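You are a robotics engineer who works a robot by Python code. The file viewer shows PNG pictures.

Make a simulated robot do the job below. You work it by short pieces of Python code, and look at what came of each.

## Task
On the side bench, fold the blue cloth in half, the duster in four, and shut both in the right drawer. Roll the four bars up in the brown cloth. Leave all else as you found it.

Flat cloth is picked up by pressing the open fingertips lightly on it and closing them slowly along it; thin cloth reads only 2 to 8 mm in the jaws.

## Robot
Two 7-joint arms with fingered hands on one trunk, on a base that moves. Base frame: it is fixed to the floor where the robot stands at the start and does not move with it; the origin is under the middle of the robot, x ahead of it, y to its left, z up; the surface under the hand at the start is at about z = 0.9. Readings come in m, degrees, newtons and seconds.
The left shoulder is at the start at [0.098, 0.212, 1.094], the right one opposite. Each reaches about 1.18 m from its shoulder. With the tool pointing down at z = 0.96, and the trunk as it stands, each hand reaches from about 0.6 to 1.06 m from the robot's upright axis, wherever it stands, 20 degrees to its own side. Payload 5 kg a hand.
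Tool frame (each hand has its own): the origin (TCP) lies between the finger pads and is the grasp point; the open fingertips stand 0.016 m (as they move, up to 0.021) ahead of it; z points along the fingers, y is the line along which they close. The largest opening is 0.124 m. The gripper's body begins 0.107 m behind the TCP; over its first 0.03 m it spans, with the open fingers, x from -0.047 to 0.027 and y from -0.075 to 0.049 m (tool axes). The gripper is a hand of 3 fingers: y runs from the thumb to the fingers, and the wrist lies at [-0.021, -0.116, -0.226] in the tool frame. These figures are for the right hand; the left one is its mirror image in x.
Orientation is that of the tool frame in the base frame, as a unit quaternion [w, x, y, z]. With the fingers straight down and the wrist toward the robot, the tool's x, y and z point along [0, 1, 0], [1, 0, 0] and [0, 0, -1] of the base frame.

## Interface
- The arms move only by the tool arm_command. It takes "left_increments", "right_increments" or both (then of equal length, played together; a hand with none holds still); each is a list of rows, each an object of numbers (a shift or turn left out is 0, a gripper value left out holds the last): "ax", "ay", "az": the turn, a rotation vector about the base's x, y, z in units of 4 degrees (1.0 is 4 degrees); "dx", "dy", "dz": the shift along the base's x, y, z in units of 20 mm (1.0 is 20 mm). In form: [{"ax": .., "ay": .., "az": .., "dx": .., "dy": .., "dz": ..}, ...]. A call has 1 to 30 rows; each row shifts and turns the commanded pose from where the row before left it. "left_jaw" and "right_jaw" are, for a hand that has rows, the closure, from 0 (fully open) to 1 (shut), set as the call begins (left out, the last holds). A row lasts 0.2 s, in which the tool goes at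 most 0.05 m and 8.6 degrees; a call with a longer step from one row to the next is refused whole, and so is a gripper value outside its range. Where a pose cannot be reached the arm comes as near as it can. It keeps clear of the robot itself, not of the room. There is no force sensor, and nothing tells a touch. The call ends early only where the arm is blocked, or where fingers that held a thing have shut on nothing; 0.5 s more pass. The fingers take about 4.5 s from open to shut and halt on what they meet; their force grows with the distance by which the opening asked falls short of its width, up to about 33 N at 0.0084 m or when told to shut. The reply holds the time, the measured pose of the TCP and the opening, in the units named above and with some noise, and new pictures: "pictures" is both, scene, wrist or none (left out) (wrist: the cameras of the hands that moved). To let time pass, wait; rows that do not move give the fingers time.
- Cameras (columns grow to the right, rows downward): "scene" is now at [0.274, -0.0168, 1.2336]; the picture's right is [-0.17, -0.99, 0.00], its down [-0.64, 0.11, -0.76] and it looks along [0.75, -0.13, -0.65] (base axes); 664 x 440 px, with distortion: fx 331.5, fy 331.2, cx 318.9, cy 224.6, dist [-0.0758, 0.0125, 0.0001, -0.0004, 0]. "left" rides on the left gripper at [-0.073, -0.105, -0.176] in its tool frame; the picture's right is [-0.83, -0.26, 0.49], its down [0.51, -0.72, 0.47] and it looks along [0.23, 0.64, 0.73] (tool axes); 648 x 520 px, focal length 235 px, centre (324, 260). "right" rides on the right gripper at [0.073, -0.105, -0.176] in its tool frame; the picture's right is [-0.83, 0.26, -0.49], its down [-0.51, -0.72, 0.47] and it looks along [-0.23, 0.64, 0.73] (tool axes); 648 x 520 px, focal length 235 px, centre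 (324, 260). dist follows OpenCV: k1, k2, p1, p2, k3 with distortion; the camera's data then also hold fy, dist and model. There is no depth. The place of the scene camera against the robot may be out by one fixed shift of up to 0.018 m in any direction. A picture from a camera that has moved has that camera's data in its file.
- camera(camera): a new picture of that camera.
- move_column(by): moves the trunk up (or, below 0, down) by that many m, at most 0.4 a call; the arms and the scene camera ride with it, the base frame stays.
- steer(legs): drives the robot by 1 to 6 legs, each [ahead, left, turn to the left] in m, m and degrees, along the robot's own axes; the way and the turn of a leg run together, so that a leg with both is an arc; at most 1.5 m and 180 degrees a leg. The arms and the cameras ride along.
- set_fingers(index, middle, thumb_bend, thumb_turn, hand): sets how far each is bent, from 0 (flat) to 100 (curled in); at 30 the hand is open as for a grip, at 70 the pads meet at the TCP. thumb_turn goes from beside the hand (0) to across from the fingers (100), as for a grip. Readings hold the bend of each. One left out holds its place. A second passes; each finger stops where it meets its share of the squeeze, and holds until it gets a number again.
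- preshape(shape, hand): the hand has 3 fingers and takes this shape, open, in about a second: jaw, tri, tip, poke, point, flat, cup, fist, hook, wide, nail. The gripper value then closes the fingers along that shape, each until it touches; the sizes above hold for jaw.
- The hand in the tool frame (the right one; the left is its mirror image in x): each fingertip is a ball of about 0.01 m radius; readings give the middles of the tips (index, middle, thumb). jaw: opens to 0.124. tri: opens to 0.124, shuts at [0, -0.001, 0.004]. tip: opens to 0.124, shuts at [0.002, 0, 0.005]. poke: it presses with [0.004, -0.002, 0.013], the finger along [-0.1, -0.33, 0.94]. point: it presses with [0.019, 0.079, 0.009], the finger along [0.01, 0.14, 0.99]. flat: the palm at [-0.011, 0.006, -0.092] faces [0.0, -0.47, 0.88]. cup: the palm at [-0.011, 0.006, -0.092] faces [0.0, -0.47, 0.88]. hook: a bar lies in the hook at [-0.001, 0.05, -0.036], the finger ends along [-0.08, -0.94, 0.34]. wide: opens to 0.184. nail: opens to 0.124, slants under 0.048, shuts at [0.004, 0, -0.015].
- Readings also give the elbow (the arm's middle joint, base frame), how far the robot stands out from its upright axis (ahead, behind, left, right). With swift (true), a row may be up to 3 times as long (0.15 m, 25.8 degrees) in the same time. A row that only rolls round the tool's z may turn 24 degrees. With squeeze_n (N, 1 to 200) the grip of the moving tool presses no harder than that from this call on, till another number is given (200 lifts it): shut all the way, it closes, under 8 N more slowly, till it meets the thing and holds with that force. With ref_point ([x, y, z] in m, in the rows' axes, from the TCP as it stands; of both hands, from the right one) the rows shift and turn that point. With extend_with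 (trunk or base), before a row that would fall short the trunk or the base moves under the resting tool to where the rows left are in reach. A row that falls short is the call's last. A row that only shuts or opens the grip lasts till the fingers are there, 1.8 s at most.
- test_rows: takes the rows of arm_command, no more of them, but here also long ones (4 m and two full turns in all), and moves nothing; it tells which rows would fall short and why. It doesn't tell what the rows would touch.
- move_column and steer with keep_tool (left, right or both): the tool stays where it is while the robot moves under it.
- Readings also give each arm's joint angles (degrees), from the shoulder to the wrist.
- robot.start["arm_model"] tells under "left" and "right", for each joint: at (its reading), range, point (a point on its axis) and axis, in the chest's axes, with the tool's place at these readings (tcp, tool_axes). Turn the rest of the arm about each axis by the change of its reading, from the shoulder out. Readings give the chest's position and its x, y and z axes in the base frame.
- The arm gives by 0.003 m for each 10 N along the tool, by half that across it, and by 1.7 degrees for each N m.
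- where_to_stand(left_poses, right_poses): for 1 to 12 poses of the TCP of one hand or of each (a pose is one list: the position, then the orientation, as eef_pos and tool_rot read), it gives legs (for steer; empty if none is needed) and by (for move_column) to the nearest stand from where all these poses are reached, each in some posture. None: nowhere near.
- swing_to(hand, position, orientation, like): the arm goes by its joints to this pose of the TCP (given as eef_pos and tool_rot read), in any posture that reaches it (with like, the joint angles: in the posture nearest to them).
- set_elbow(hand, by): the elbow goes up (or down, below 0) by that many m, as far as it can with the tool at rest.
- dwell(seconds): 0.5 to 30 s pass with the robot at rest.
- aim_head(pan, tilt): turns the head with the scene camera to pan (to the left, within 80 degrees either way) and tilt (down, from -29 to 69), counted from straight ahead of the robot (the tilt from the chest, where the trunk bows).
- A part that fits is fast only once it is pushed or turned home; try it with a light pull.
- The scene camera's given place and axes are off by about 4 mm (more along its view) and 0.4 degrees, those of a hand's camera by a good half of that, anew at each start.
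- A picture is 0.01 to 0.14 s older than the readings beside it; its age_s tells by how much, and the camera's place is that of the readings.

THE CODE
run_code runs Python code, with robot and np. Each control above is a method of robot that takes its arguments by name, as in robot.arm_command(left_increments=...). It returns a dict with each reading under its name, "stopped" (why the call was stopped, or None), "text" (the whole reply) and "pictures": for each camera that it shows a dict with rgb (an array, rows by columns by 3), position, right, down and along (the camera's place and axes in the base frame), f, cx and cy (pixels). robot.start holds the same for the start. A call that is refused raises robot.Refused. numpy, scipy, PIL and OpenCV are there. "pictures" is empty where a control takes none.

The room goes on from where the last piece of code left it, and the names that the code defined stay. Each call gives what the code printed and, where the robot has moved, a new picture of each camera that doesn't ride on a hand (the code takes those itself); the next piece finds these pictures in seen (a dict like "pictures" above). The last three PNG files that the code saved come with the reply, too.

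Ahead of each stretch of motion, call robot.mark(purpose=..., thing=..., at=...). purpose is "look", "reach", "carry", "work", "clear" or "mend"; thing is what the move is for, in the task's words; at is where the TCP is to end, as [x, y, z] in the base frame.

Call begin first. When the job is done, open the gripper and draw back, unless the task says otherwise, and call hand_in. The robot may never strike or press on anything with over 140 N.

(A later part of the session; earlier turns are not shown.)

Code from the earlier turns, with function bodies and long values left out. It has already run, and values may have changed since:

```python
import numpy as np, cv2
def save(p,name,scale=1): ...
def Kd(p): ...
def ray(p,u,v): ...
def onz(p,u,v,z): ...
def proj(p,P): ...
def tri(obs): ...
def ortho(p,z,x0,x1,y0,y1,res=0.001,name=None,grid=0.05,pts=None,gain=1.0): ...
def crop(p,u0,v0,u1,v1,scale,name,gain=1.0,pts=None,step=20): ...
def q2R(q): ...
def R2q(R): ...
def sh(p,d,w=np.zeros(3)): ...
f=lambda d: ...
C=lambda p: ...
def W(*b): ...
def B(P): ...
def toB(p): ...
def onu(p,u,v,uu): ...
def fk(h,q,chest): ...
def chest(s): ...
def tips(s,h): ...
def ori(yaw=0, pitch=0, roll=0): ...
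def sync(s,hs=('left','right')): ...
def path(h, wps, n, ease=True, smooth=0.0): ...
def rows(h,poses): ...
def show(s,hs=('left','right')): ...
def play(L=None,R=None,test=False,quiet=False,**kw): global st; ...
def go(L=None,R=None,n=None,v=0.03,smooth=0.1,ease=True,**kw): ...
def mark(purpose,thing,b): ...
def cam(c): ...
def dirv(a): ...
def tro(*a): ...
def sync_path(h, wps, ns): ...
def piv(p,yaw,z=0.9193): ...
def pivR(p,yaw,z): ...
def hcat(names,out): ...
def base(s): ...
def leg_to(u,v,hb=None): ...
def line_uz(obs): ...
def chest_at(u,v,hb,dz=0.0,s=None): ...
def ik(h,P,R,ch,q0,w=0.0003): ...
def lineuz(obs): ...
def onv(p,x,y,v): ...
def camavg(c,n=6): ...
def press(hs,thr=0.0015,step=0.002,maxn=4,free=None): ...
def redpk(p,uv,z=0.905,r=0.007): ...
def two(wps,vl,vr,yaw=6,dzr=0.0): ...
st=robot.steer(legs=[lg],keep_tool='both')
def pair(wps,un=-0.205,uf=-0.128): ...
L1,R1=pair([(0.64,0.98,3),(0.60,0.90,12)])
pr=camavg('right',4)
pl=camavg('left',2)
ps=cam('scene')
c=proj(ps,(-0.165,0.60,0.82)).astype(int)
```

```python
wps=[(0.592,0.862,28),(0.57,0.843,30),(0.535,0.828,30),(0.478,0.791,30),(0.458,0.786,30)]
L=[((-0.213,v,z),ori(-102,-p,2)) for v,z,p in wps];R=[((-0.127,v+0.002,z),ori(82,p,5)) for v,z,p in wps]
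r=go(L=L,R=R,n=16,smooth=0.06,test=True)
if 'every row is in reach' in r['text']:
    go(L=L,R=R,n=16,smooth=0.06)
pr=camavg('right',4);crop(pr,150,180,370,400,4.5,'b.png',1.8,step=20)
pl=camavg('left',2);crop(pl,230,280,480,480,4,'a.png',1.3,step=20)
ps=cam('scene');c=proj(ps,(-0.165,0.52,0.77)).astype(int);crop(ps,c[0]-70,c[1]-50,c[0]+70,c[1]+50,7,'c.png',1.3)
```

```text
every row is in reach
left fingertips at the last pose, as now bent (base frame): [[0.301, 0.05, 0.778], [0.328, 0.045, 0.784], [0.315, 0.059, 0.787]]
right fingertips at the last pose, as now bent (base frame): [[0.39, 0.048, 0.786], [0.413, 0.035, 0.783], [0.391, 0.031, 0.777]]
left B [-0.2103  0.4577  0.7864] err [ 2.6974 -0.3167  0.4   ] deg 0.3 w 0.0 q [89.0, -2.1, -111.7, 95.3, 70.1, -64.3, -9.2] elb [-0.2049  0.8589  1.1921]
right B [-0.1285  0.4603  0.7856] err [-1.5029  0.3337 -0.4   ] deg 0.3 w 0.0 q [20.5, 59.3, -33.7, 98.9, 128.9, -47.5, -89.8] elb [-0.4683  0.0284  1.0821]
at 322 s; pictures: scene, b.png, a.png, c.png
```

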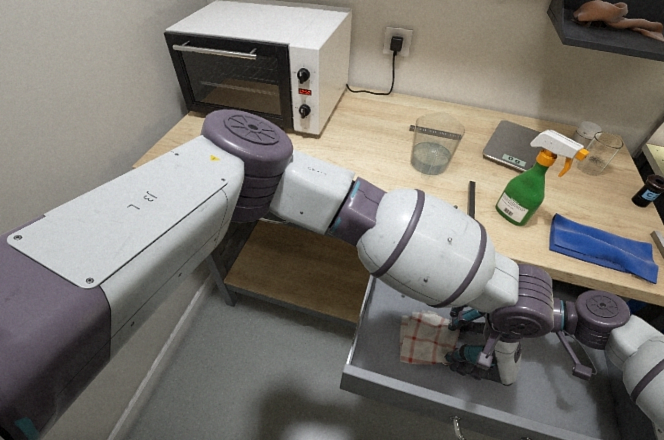

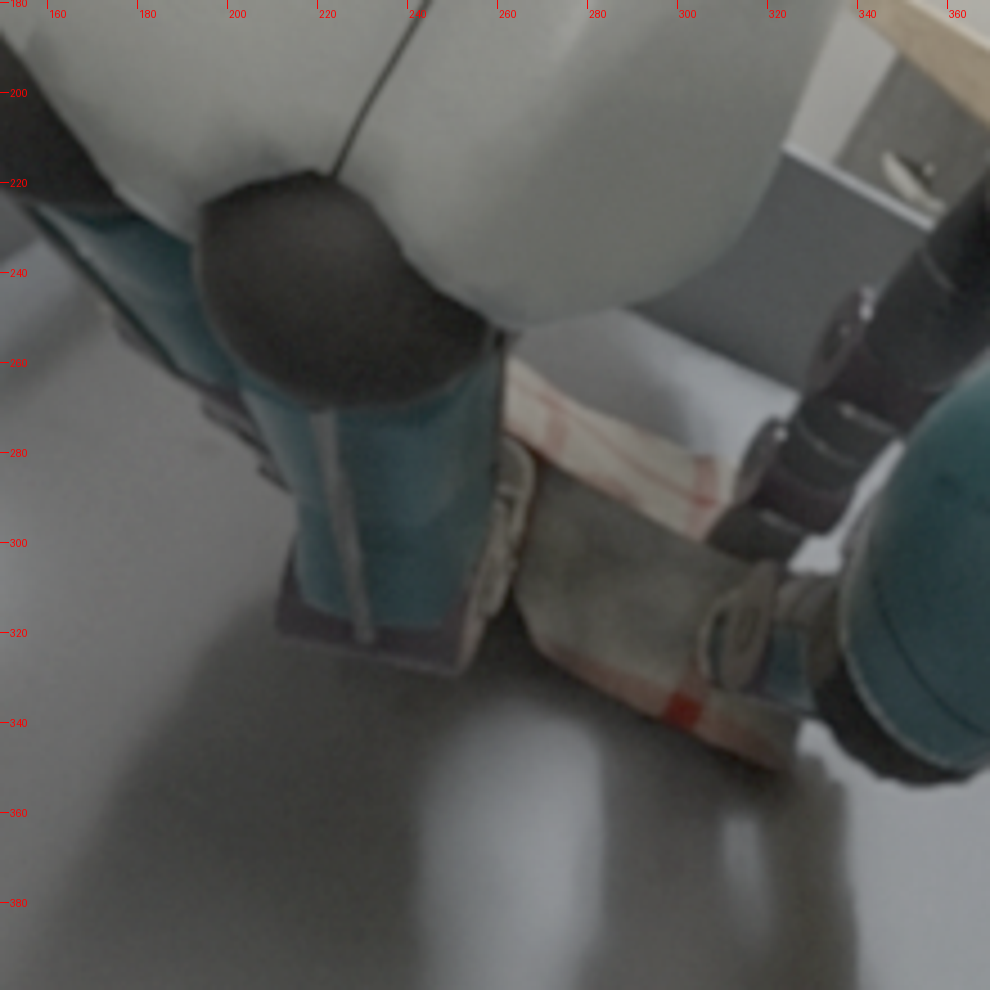

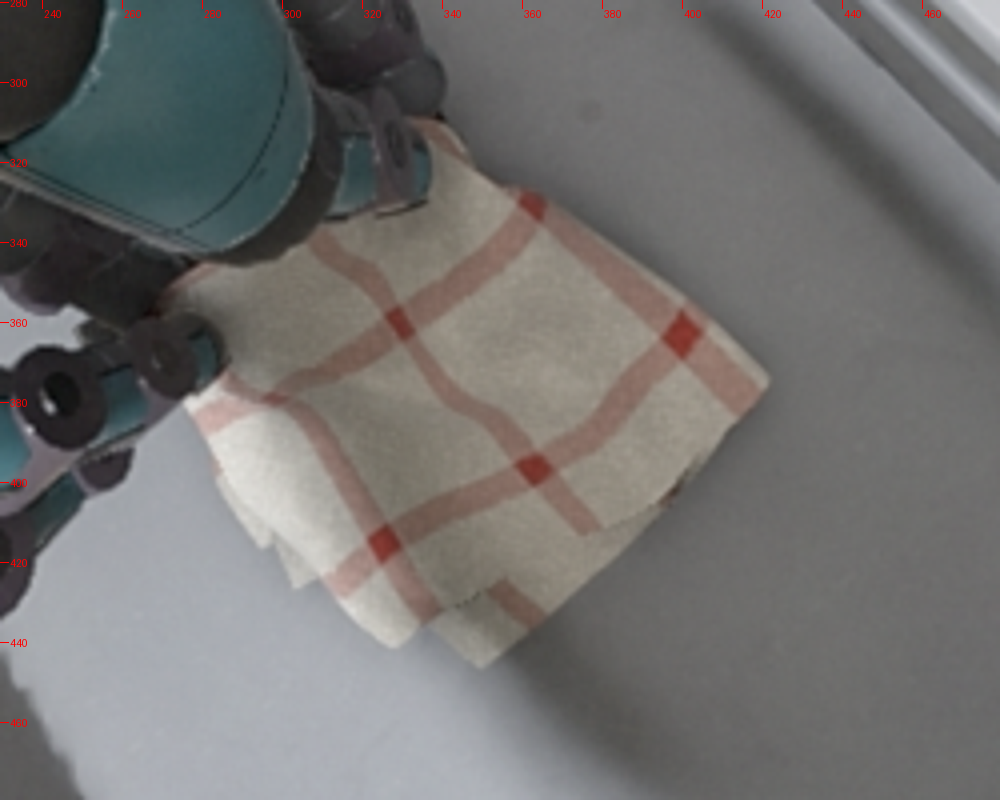

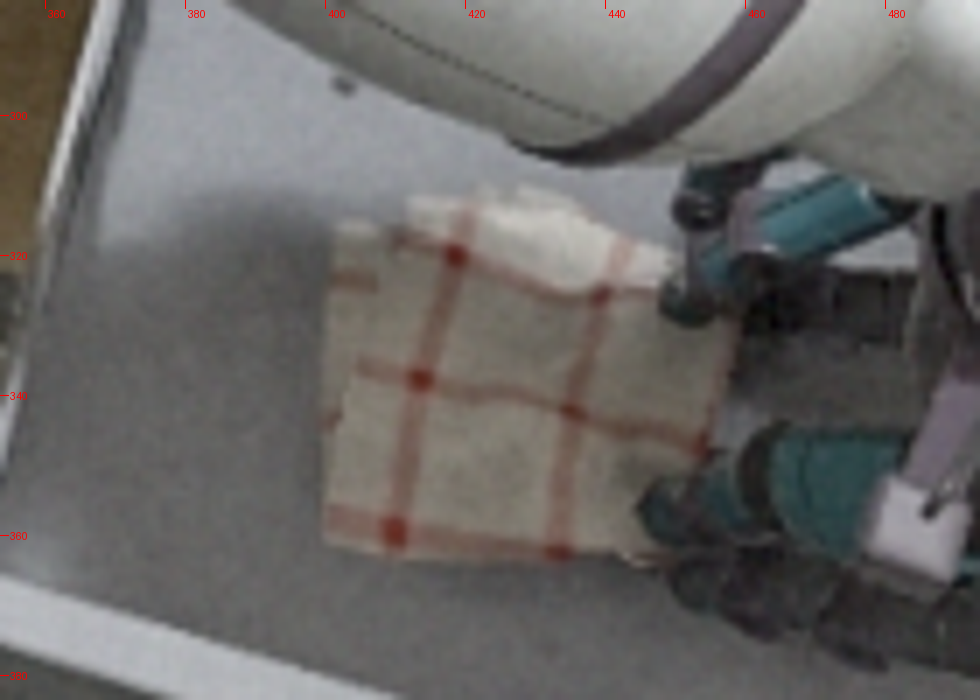

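```python
pts=[onz(pl,x,y,0.762) for x,y in ((350,446),(328,441),(303,426),(295,416))]
print(np.round(pts,3))
ortho(pl,0.762,-0.27,-0.07,0.42,0.62,0.0002,'a.png',grid=0.02,gain=1.3)
```

```text
[[-0.135  0.569  0.762]
 [-0.118  0.554  0.762]
 [-0.105  0.529  0.762]
 [-0.104  0.517  0.762]]
at 322 s; pictures: a.png
```

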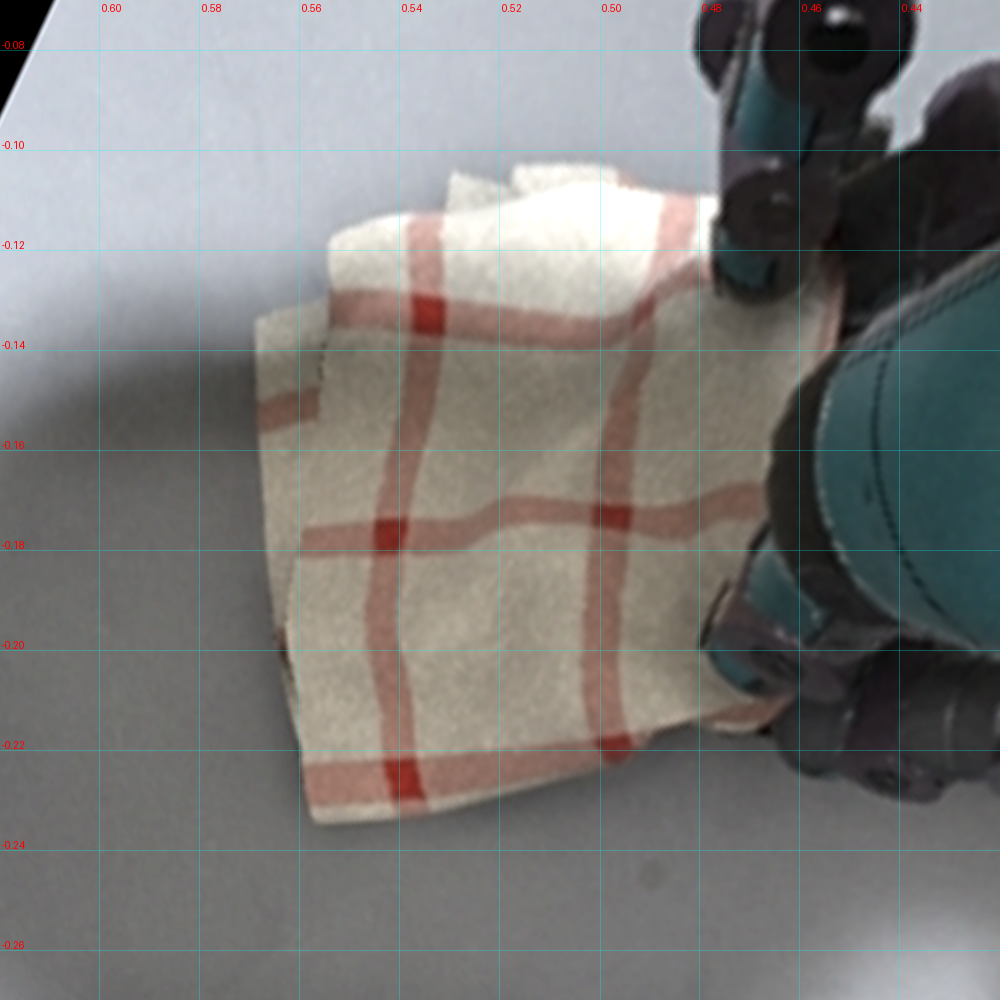

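```python
go(L=[((-0.213,0.456,0.779),ori(-100,-33,2))],R=[((-0.127,0.458,0.780),ori(82,33,5))],n=3)
pl=camavg('left',2)
ortho(pl,0.762,-0.27,-0.07,0.42,0.62,0.0002,'a.png',grid=0.02,gain=1.3)
pr=camavg('right',3);crop(pr,150,180,370,400,4.5,'b.png',1.8,step=20)
print(B(tips(st,'left')),B(tips(st,'right')))
```

```text
left B [-0.2107  0.4551  0.7799] err [ 2.3246 -0.915   0.9   ] deg 0.6 w 0.0 q [84.5, -2.5, -108.3, 93.3, 66.4, -70.6, -8.9] elb [-0.2169  0.8528  1.159 ]
right B [-0.1282  0.4591  0.7793] err [-1.188   1.0685 -0.7   ] deg 0.4 w 0.0 q [19.1, 57.6, -32.0, 96.7, 131.7, -49.6, -93.7] elb [-0.4745  0.0353  1.07  ]
[[-0.2203  0.4557  0.7717]
 [-0.1926  0.4527  0.7773]
 [-0.2079  0.4652  0.7823]] [[-0.1368  0.4679  0.7798]
 [-0.1111  0.4602  0.776 ]
 [-0.1311  0.4516  0.7711]]
at 323 s; pictures: scene, a.png, b.png
```

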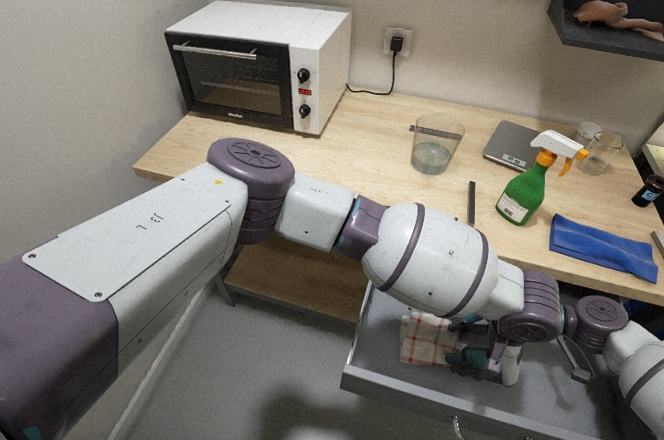

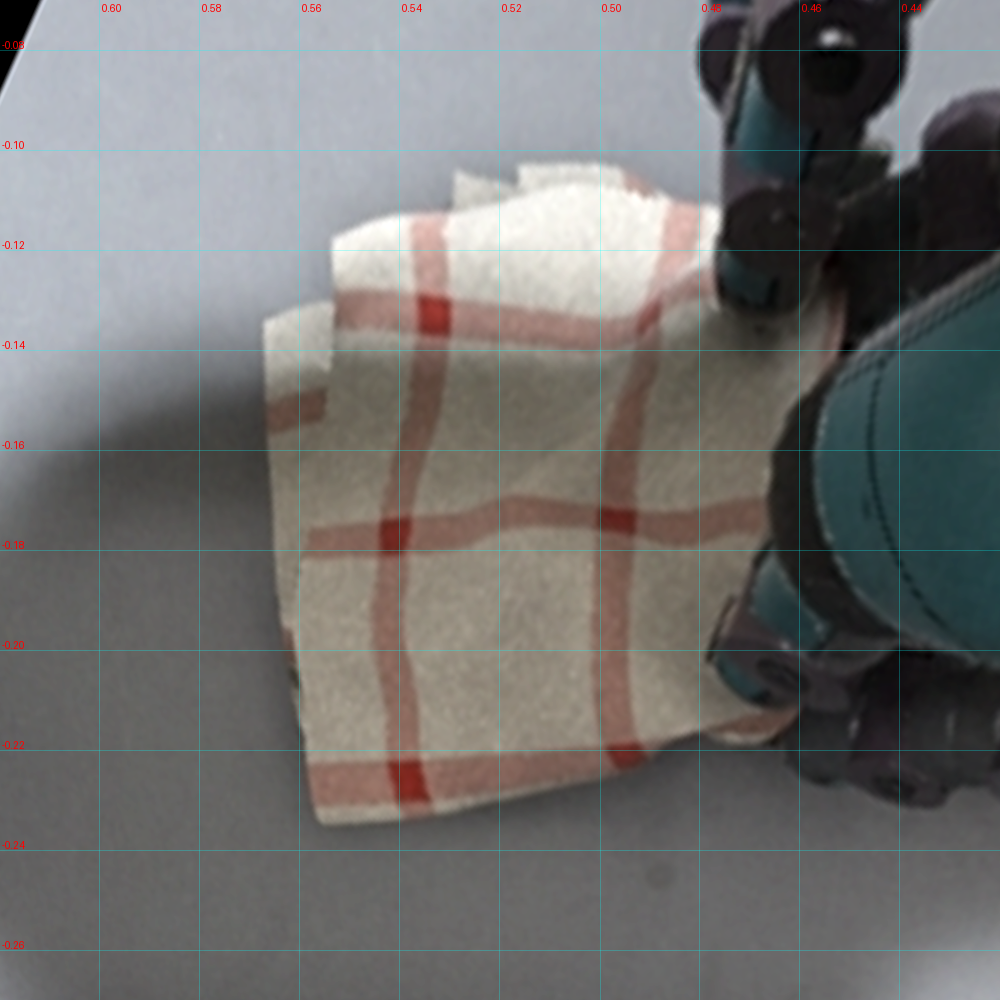

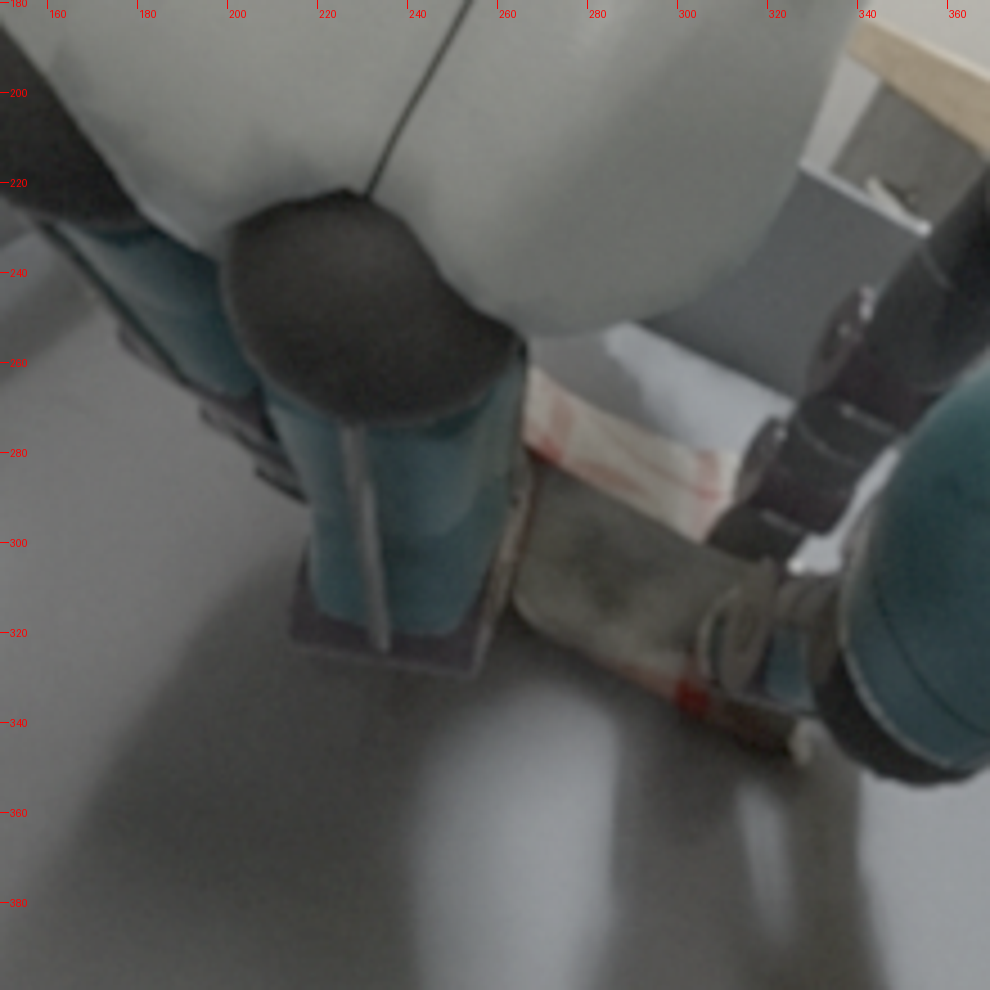

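```python
mark('mend','duster',(-0.17,0.52,0.782))
def pair2(wps): return [((-0.213,v,z),ori(-100,-p,2)) for v,z,p in wps],[((-0.127,v+0.002,z),ori(82,p,5)) for v,z,p in wps]
L,R=pair2([(0.475,0.83,20),(0.45,0.88,0),(0.385,0.875,-24)])
L3,R3=pair2([(0.395,0.853,-25),(0.432,0.835,-25),(0.495,0.79,-24),(0.515,0.781,-23)])
r=go(L=L+L3,R=R+R3,n=28,smooth=0.05,test=True)
if 'every row is in reach' in r['text']:
    go(L=L,R=R,n=14,smooth=0.15)
pr=camavg('right',4);crop(pr,150,260,370,440,4.5,'b.png',1.8,step=20)
pl=camavg('left',2);crop(pl,230,260,480,440,4,'a.png',1.3,step=20)
ps=cam('scene');c=proj(ps,(-0.165,0.39,0.82)).astype(int);crop(ps,c[0]-70,c[1]-50,min(664,c[0]+70),min(440,c[1]+50),7,'c.png',1.3)
```

```text
every row is in reach
left fingertips at the last pose, as now bent (base frame): [[0.309, 0.101, 0.778], [0.337, 0.098, 0.778], [0.324, 0.112, 0.774]]
right fingertips at the last pose, as now bent (base frame): [[0.398, 0.101, 0.775], [0.421, 0.088, 0.777], [0.4, 0.084, 0.783]]
left B [-0.2106  0.3844  0.8757] err [ 2.3876 -0.5902  0.7   ] deg 0.4 w 0.0 q [69.7, 16.4, -88.1, 101.9, 90.0, -35.5, -44.1] elb [-0.302   0.9955  1.0651]
right B [-0.1269  0.3882  0.8746] err [ 0.1248  1.1986 -0.4   ] deg 0.2 w 0.0 q [52.1, 65.3, -54.3, 116.6, 75.4, -76.2, -25.5] elb [-0.3661  0.0242  1.17  ]
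at 327 s; pictures: scene, b.png, a.png, c.png
```

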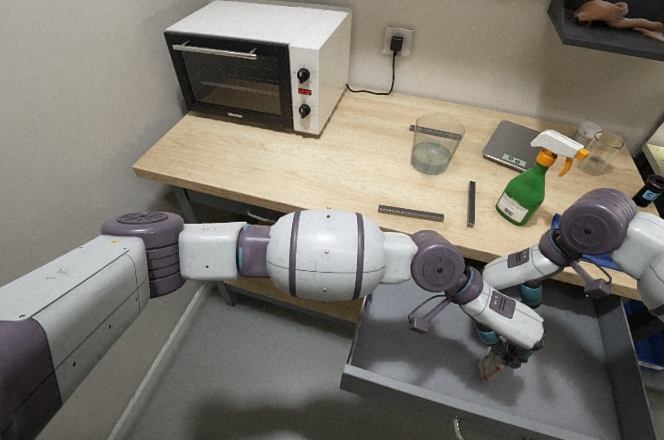

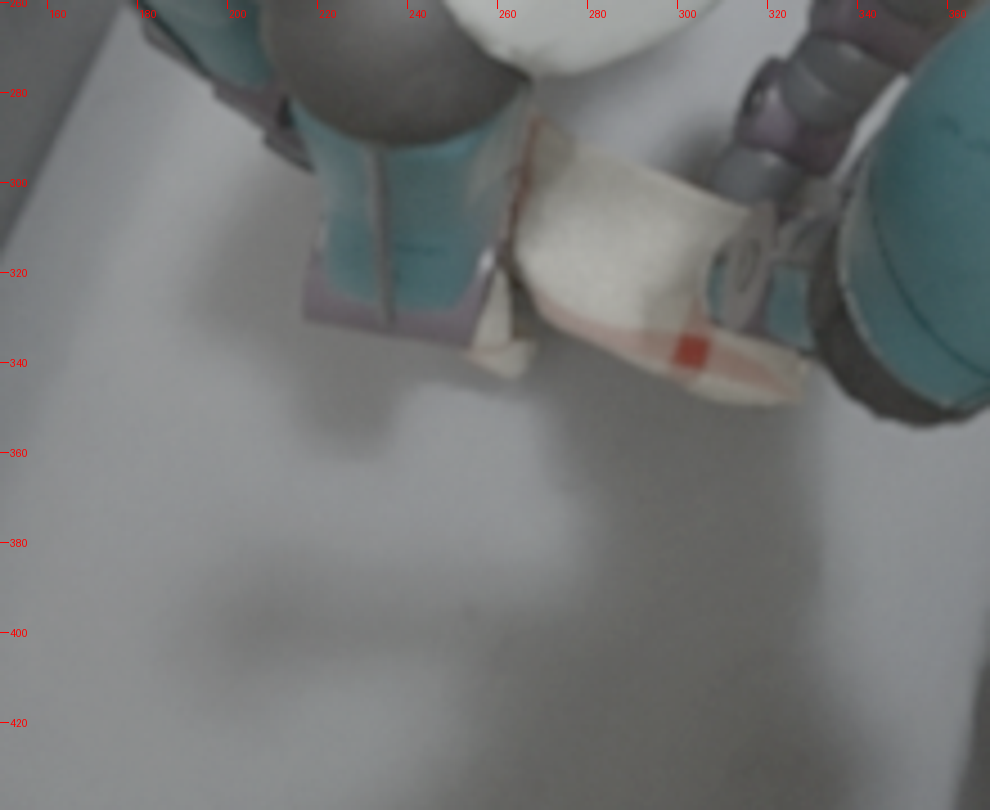

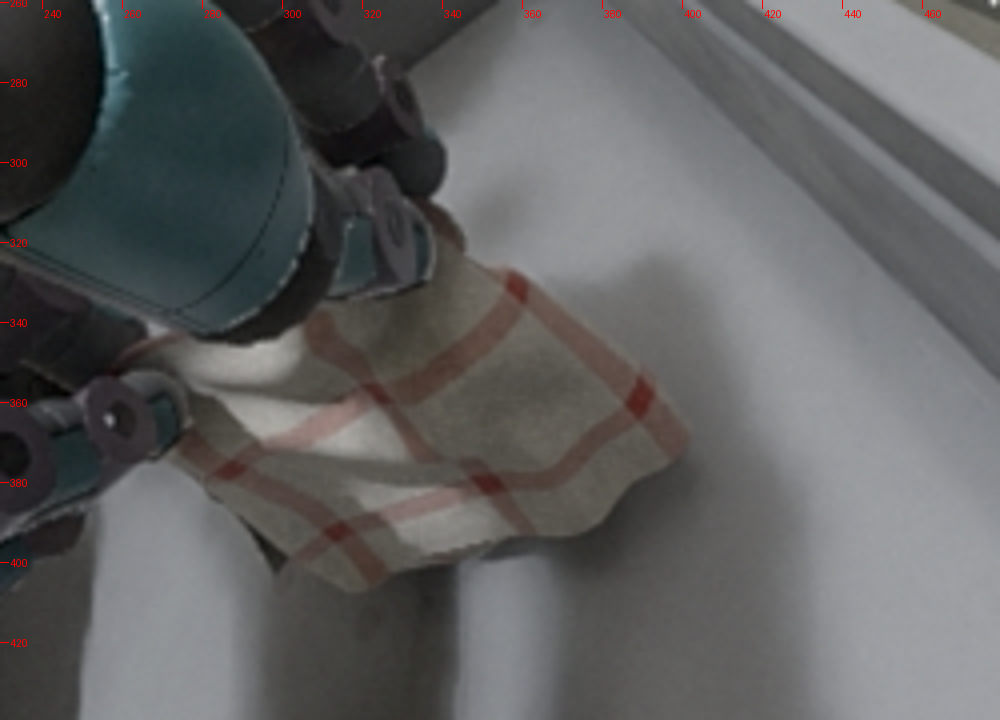

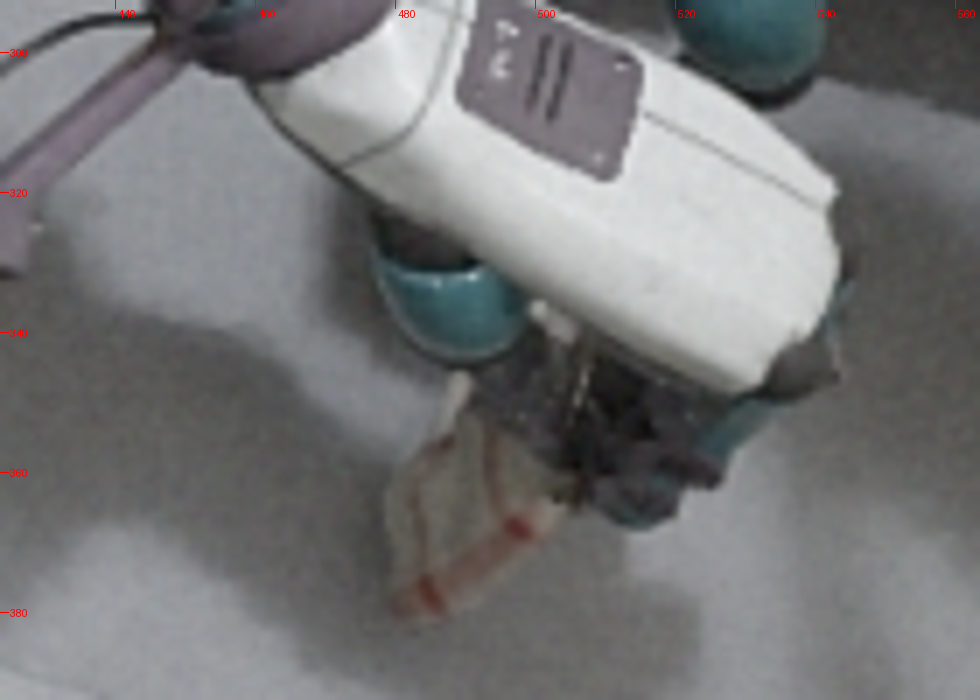

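```python
print(tri([(pl,401,372),(ps,480,379)]),tri([(pl,389,359),(ps,485.5,377.5)]),tri([(pl,351,380),(ps,487,356)]))
L3,R3=pair2([(0.38,0.856,-26),(0.425,0.84,-26),(0.495,0.79,-24),(0.515,0.781,-23)])
go(L=L3,R=R3,n=16,smooth=0.06)
pr=camavg('right',4);ortho(pr,0.762,-0.27,-0.07,0.36,0.56,0.0002,'b.png',grid=0.02,gain=1.8)
pl=camavg('left',2);crop(pl,230,220,480,440,4,'a.png',1.3,step=20)
ps=cam('scene');c=proj(ps,(-0.165,0.46,0.77)).astype(int);crop(ps,c[0]-70,c[1]-50,min(664,c[0]+70),min(440,c[1]+50),7,'c.png',1.3)
```

```text
(array([-0.2288,  0.4005,  0.7721]), [0.0023, 0.0023]) (array([-0.2282,  0.3953,  0.7892]), [0.001, 0.001]) (array([-0.1844,  0.3942,  0.7931]), [0.0005, 0.0005])
left B [-0.2102  0.5138  0.7824] err [ 2.7631 -1.2236  1.4   ] deg 0.4 w 0.0 q [61.4, 28.2, -85.1, 99.7, 101.8, -38.5, -67.4] elb [-0.3807  1.0788  1.0378]
right B [-0.1269  0.5177  0.7801] err [ 0.0726  0.6958 -0.9   ] deg 0.5 w 0.0 q [51.0, 48.4, -60.2, 109.2, 62.5, -75.7, -18.5] elb [-0.3214  0.1191  1.0732]
at 331 s; pictures: scene, b.png, a.png, c.png
```

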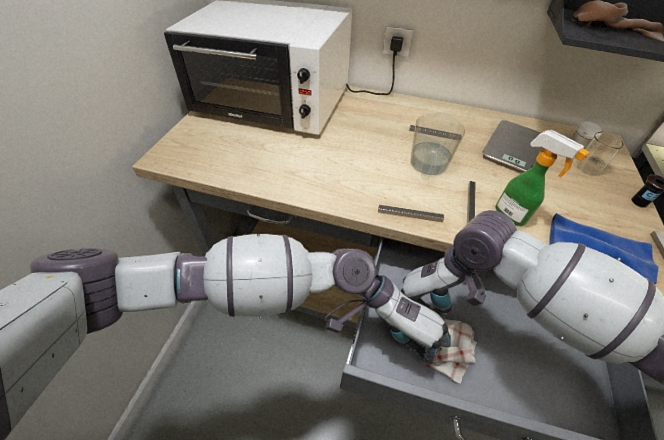

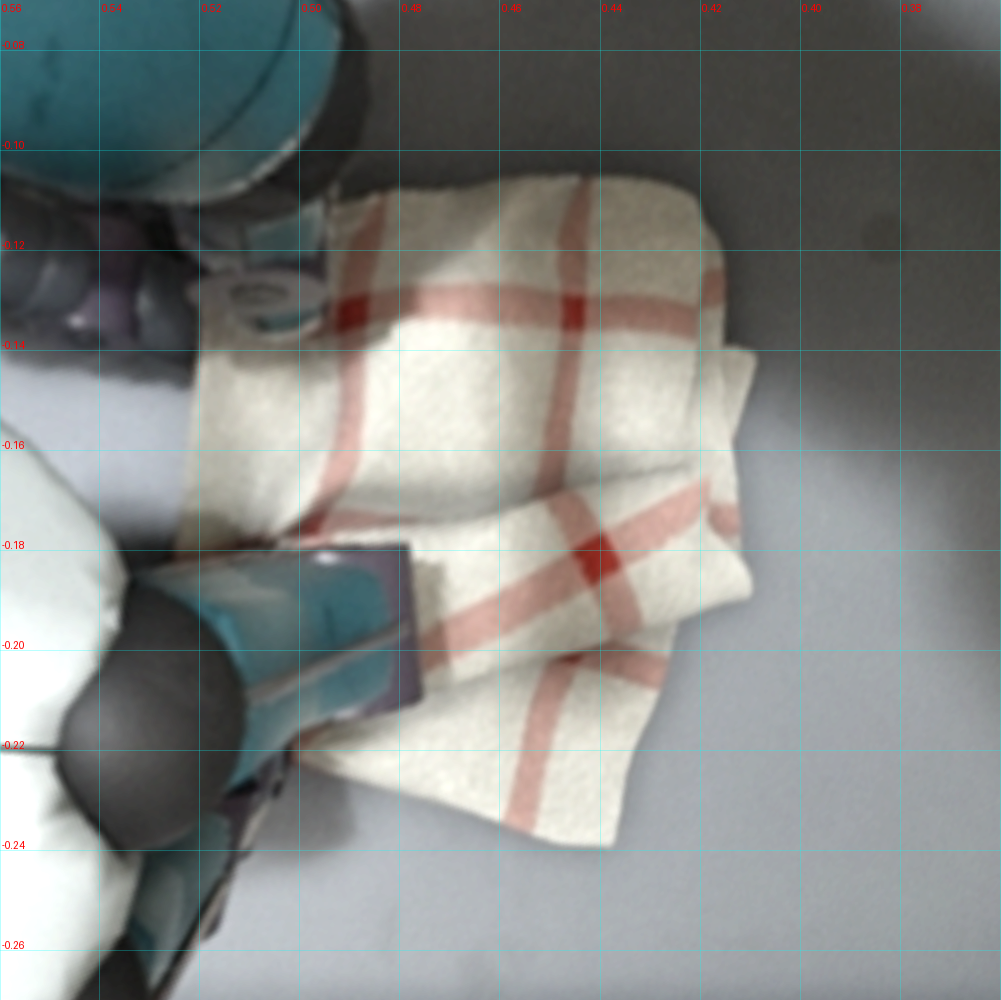

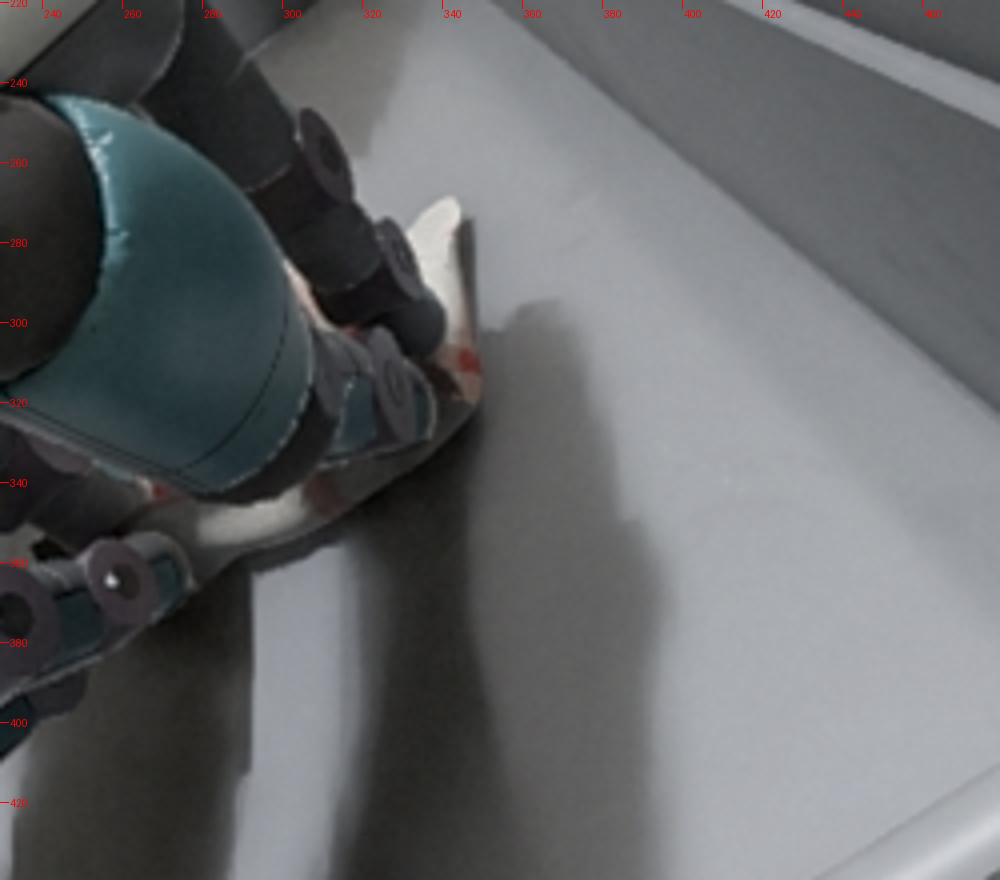

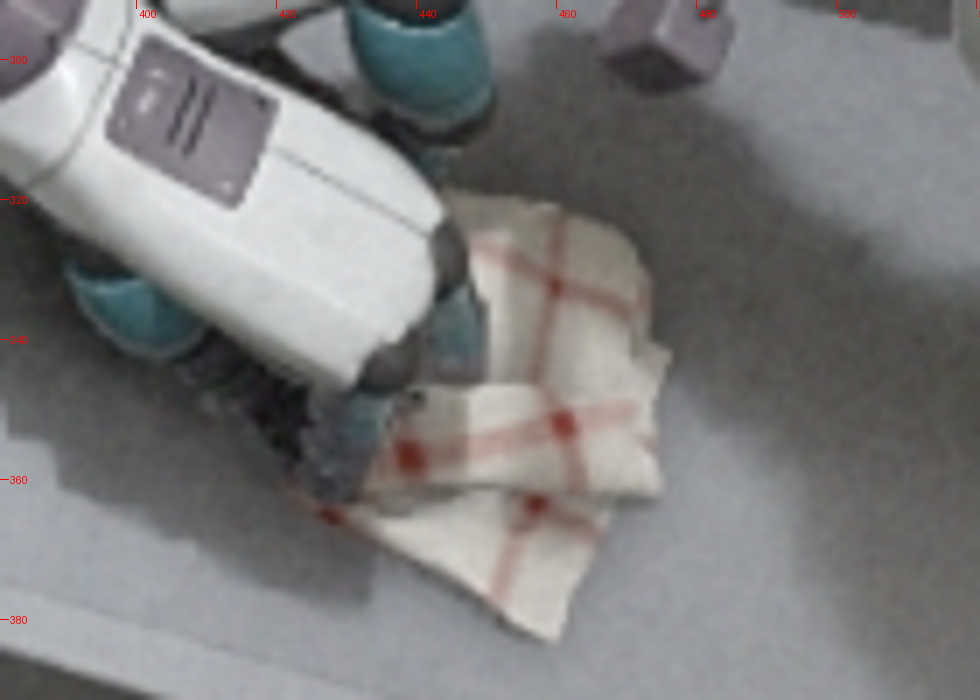

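```python
mark('clear','duster',(-0.17,0.55,0.95))
L4,R4=pair2([(0.516,0.784,-22)])
go(L=L4,R=R4,n=3,left_jaw=0.78,right_jaw=0.78,quiet=True)
L=[((-0.213,0.535,0.815),ori(-100,15,2)),((-0.213,0.55,0.87),ori(-95,8,2)),((-0.21,0.60,0.95),ori(-70,0,0))]
R=[((-0.127,0.537,0.815),ori(82,-15,5)),((-0.127,0.53,0.87),ori(82,-8,5)),((-0.127,0.43,0.95),ori(60,0,0))]
go(L=L,R=R,n=14,smooth=0.1)
pr=camavg('right',4);ortho(pr,0.764,-0.27,-0.07,0.37,0.57,0.0002,'b.png',grid=0.02,gain=1.6)
pl=camavg('left',4);ortho(pl,0.764,-0.27,-0.07,0.37,0.57,0.0002,'a.png',grid=0.02,gain=1.2)
ps=camavg('scene',3);c=proj(ps,(-0.165,0.46,0.77)).astype(int);crop(ps,c[0]-70,c[1]-50,min(664,c[0]+70),min(440,c[1]+50),7,'c.png',1.3)
```

```text
left B [-0.2094  0.5995  0.9502] err [ 0.6062 -0.4876  0.2   ] deg 0.3 w 0.0291 q [78.8, 36.1, -85.1, 127.0, 59.6, -57.4, 10.8] elb [-0.343   1.1437  1.1592]
right B [-0.1269  0.4309  0.95  ] err [0.1194 0.8931 0.    ] deg 0.3 w 0.0293 q [39.7, 77.7, -42.5, 128.9, 72.9, -46.5, -4.7] elb [-0.4344 -0.0277  1.2359]
at 335 s; pictures: scene, b.png, a.png, c.png
```

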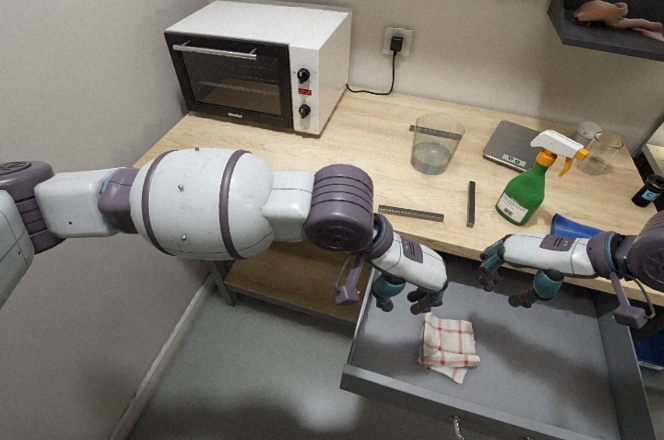

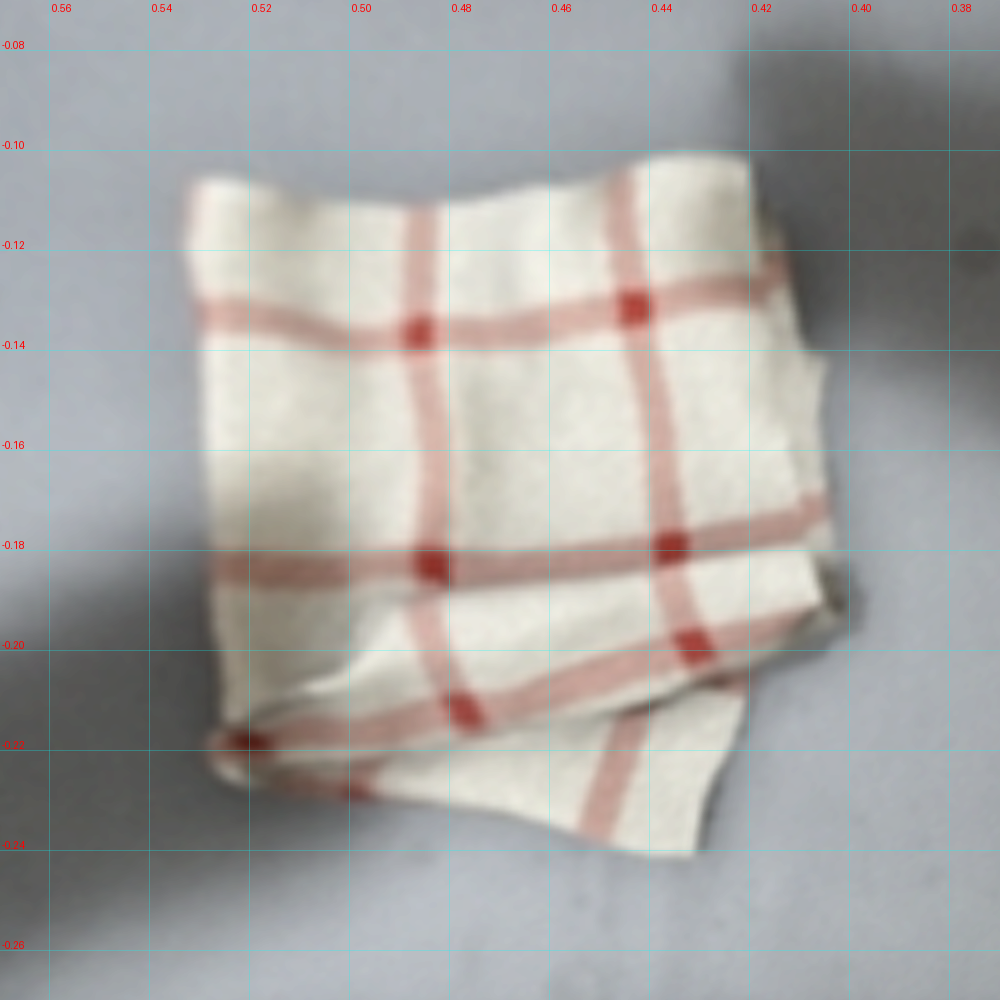

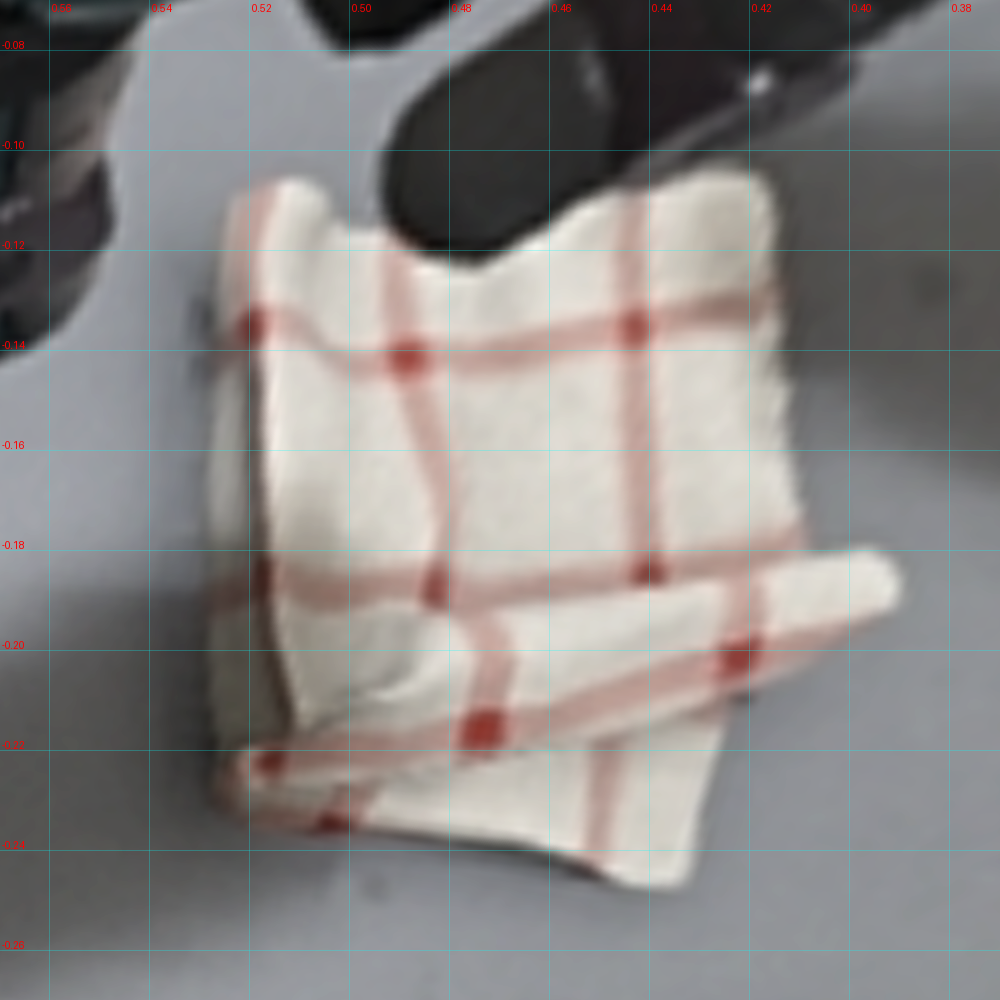

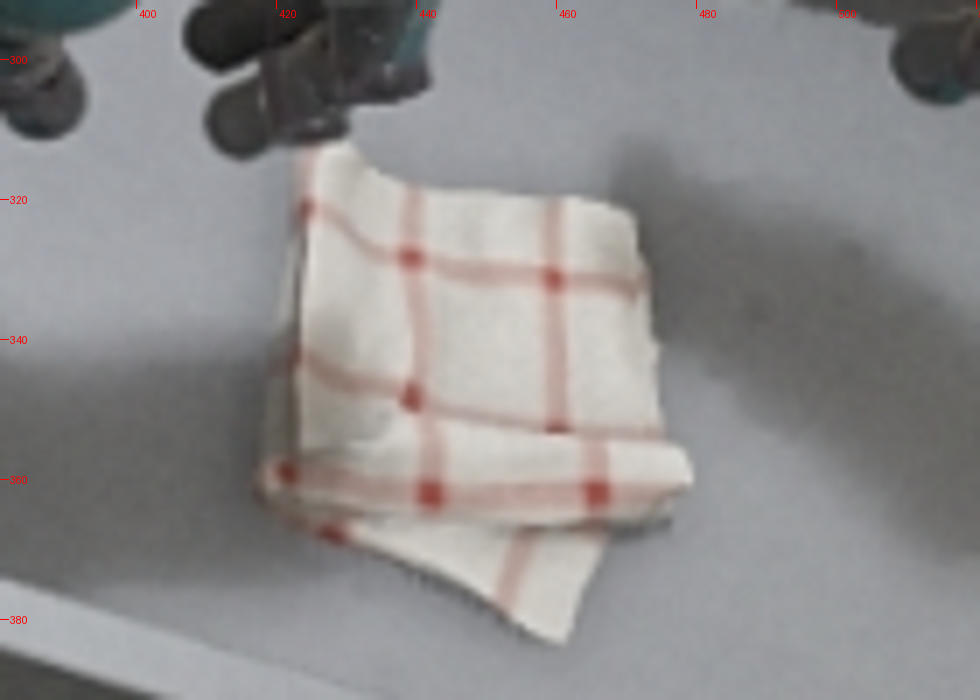

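```python
mark('reach','blue cloth',(0.13,0.18,0.98))
lg=leg_to(-0.775,0.29,0);print(lg)
st=robot.steer(legs=[lg]); print(st['stopped'],base(st)); sync(st); show(st)
ps=camavg('scene',4);save(ps,'a.png',2)
ortho(ps,0.905,-0.02,0.24,-0.02,0.44,0.0004,'b.png',grid=0.02,gain=1.2)
```

```text
[-0.17123014389617883, -0.30537288271755675, -9.88]
None (np.float64(-0.8027745698087672), np.float64(0.2943028883112578), -0.11999999999999922)
left B [-0.3637  0.1982  0.9505] err [0. 0. 0.] deg 0.0 w 0.0291 q [78.9, 36.0, -85.1, 126.9, 59.7, -57.4, 10.7] elb [-0.4005  0.7569  1.16  ]
right B [-0.3121  0.0181  0.9507] err [0. 0. 0.] deg 0.0 w 0.0293 q [39.8, 77.7, -42.5, 128.9, 72.9, -46.6, -4.7] elb [-0.6956 -0.38    1.2361]
at 339 s; pictures: scene, a.png, b.png
```

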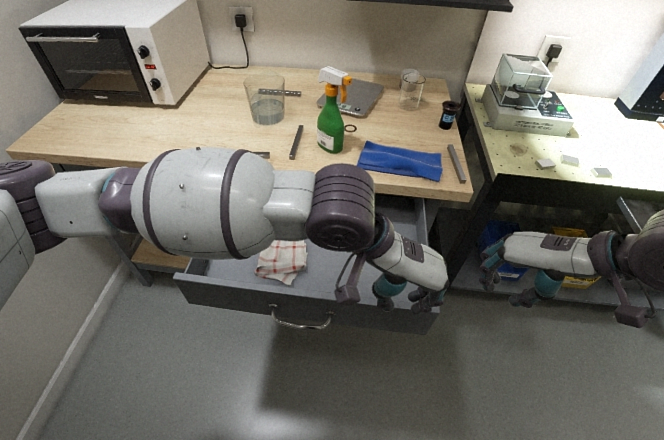

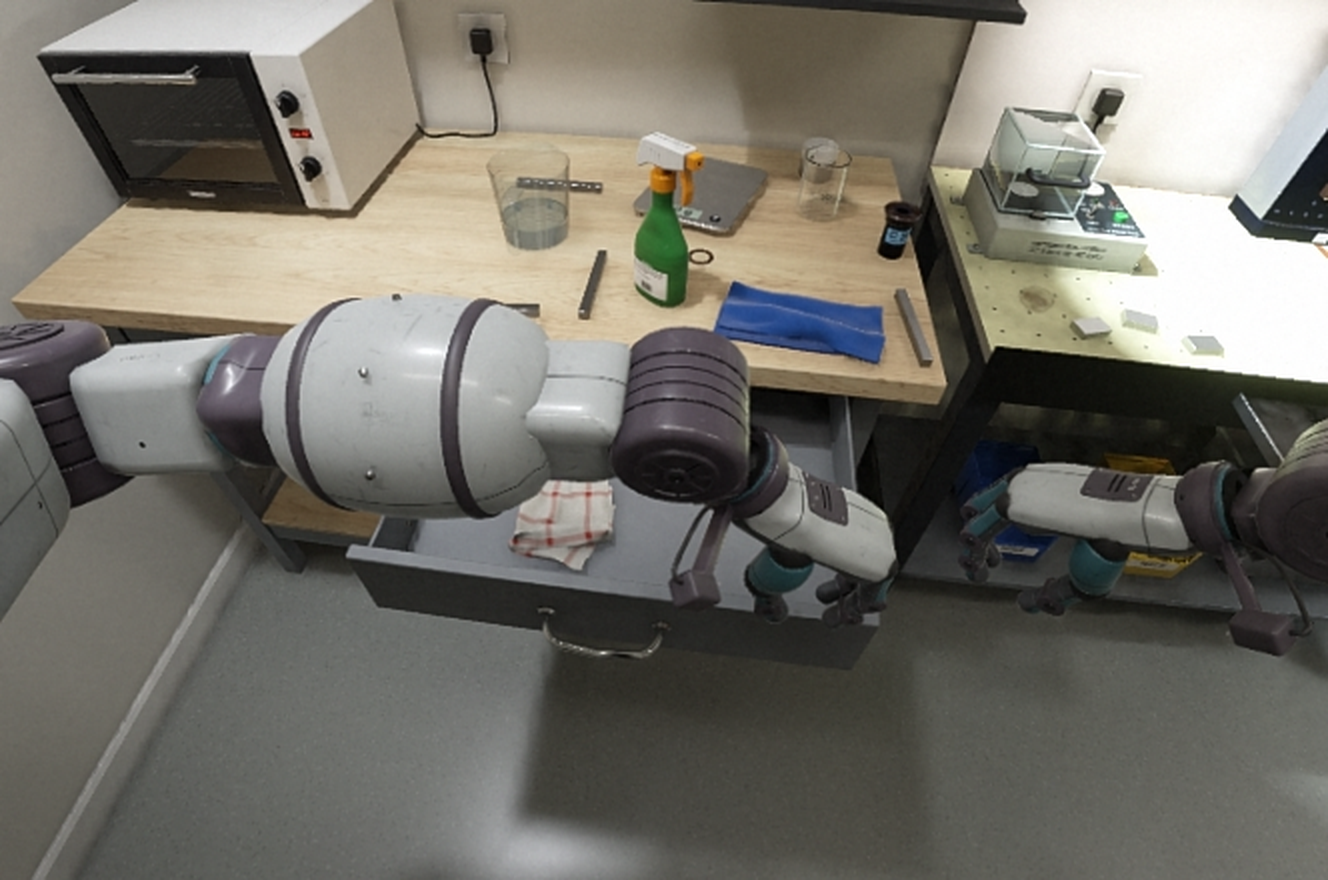

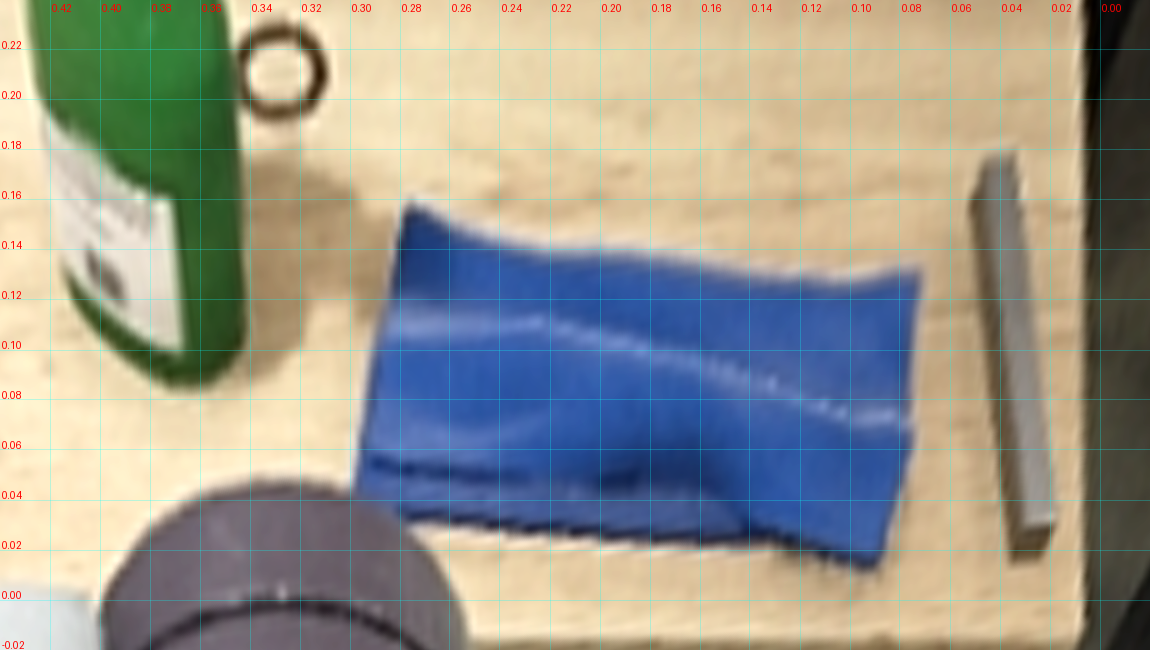

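```python
pr=camavg('right',3);pl=camavg('left',2)
N=(0.10,0.33,1.11)
c=proj(ps,N).astype(int);crop(ps,c[0]-45,c[1]-30,c[0]+35,c[1]+50,11,'a.png',1.0,step=10,pts=[N])
print(proj(pr,N),proj(pl,N))
save(pr,'b.png',2);save(pl,'c.png',2)
```

```text
[486.3491  83.88  ] [-299.0644  594.453 ]
at 339 s; pictures: a.png, b.png, c.png
```

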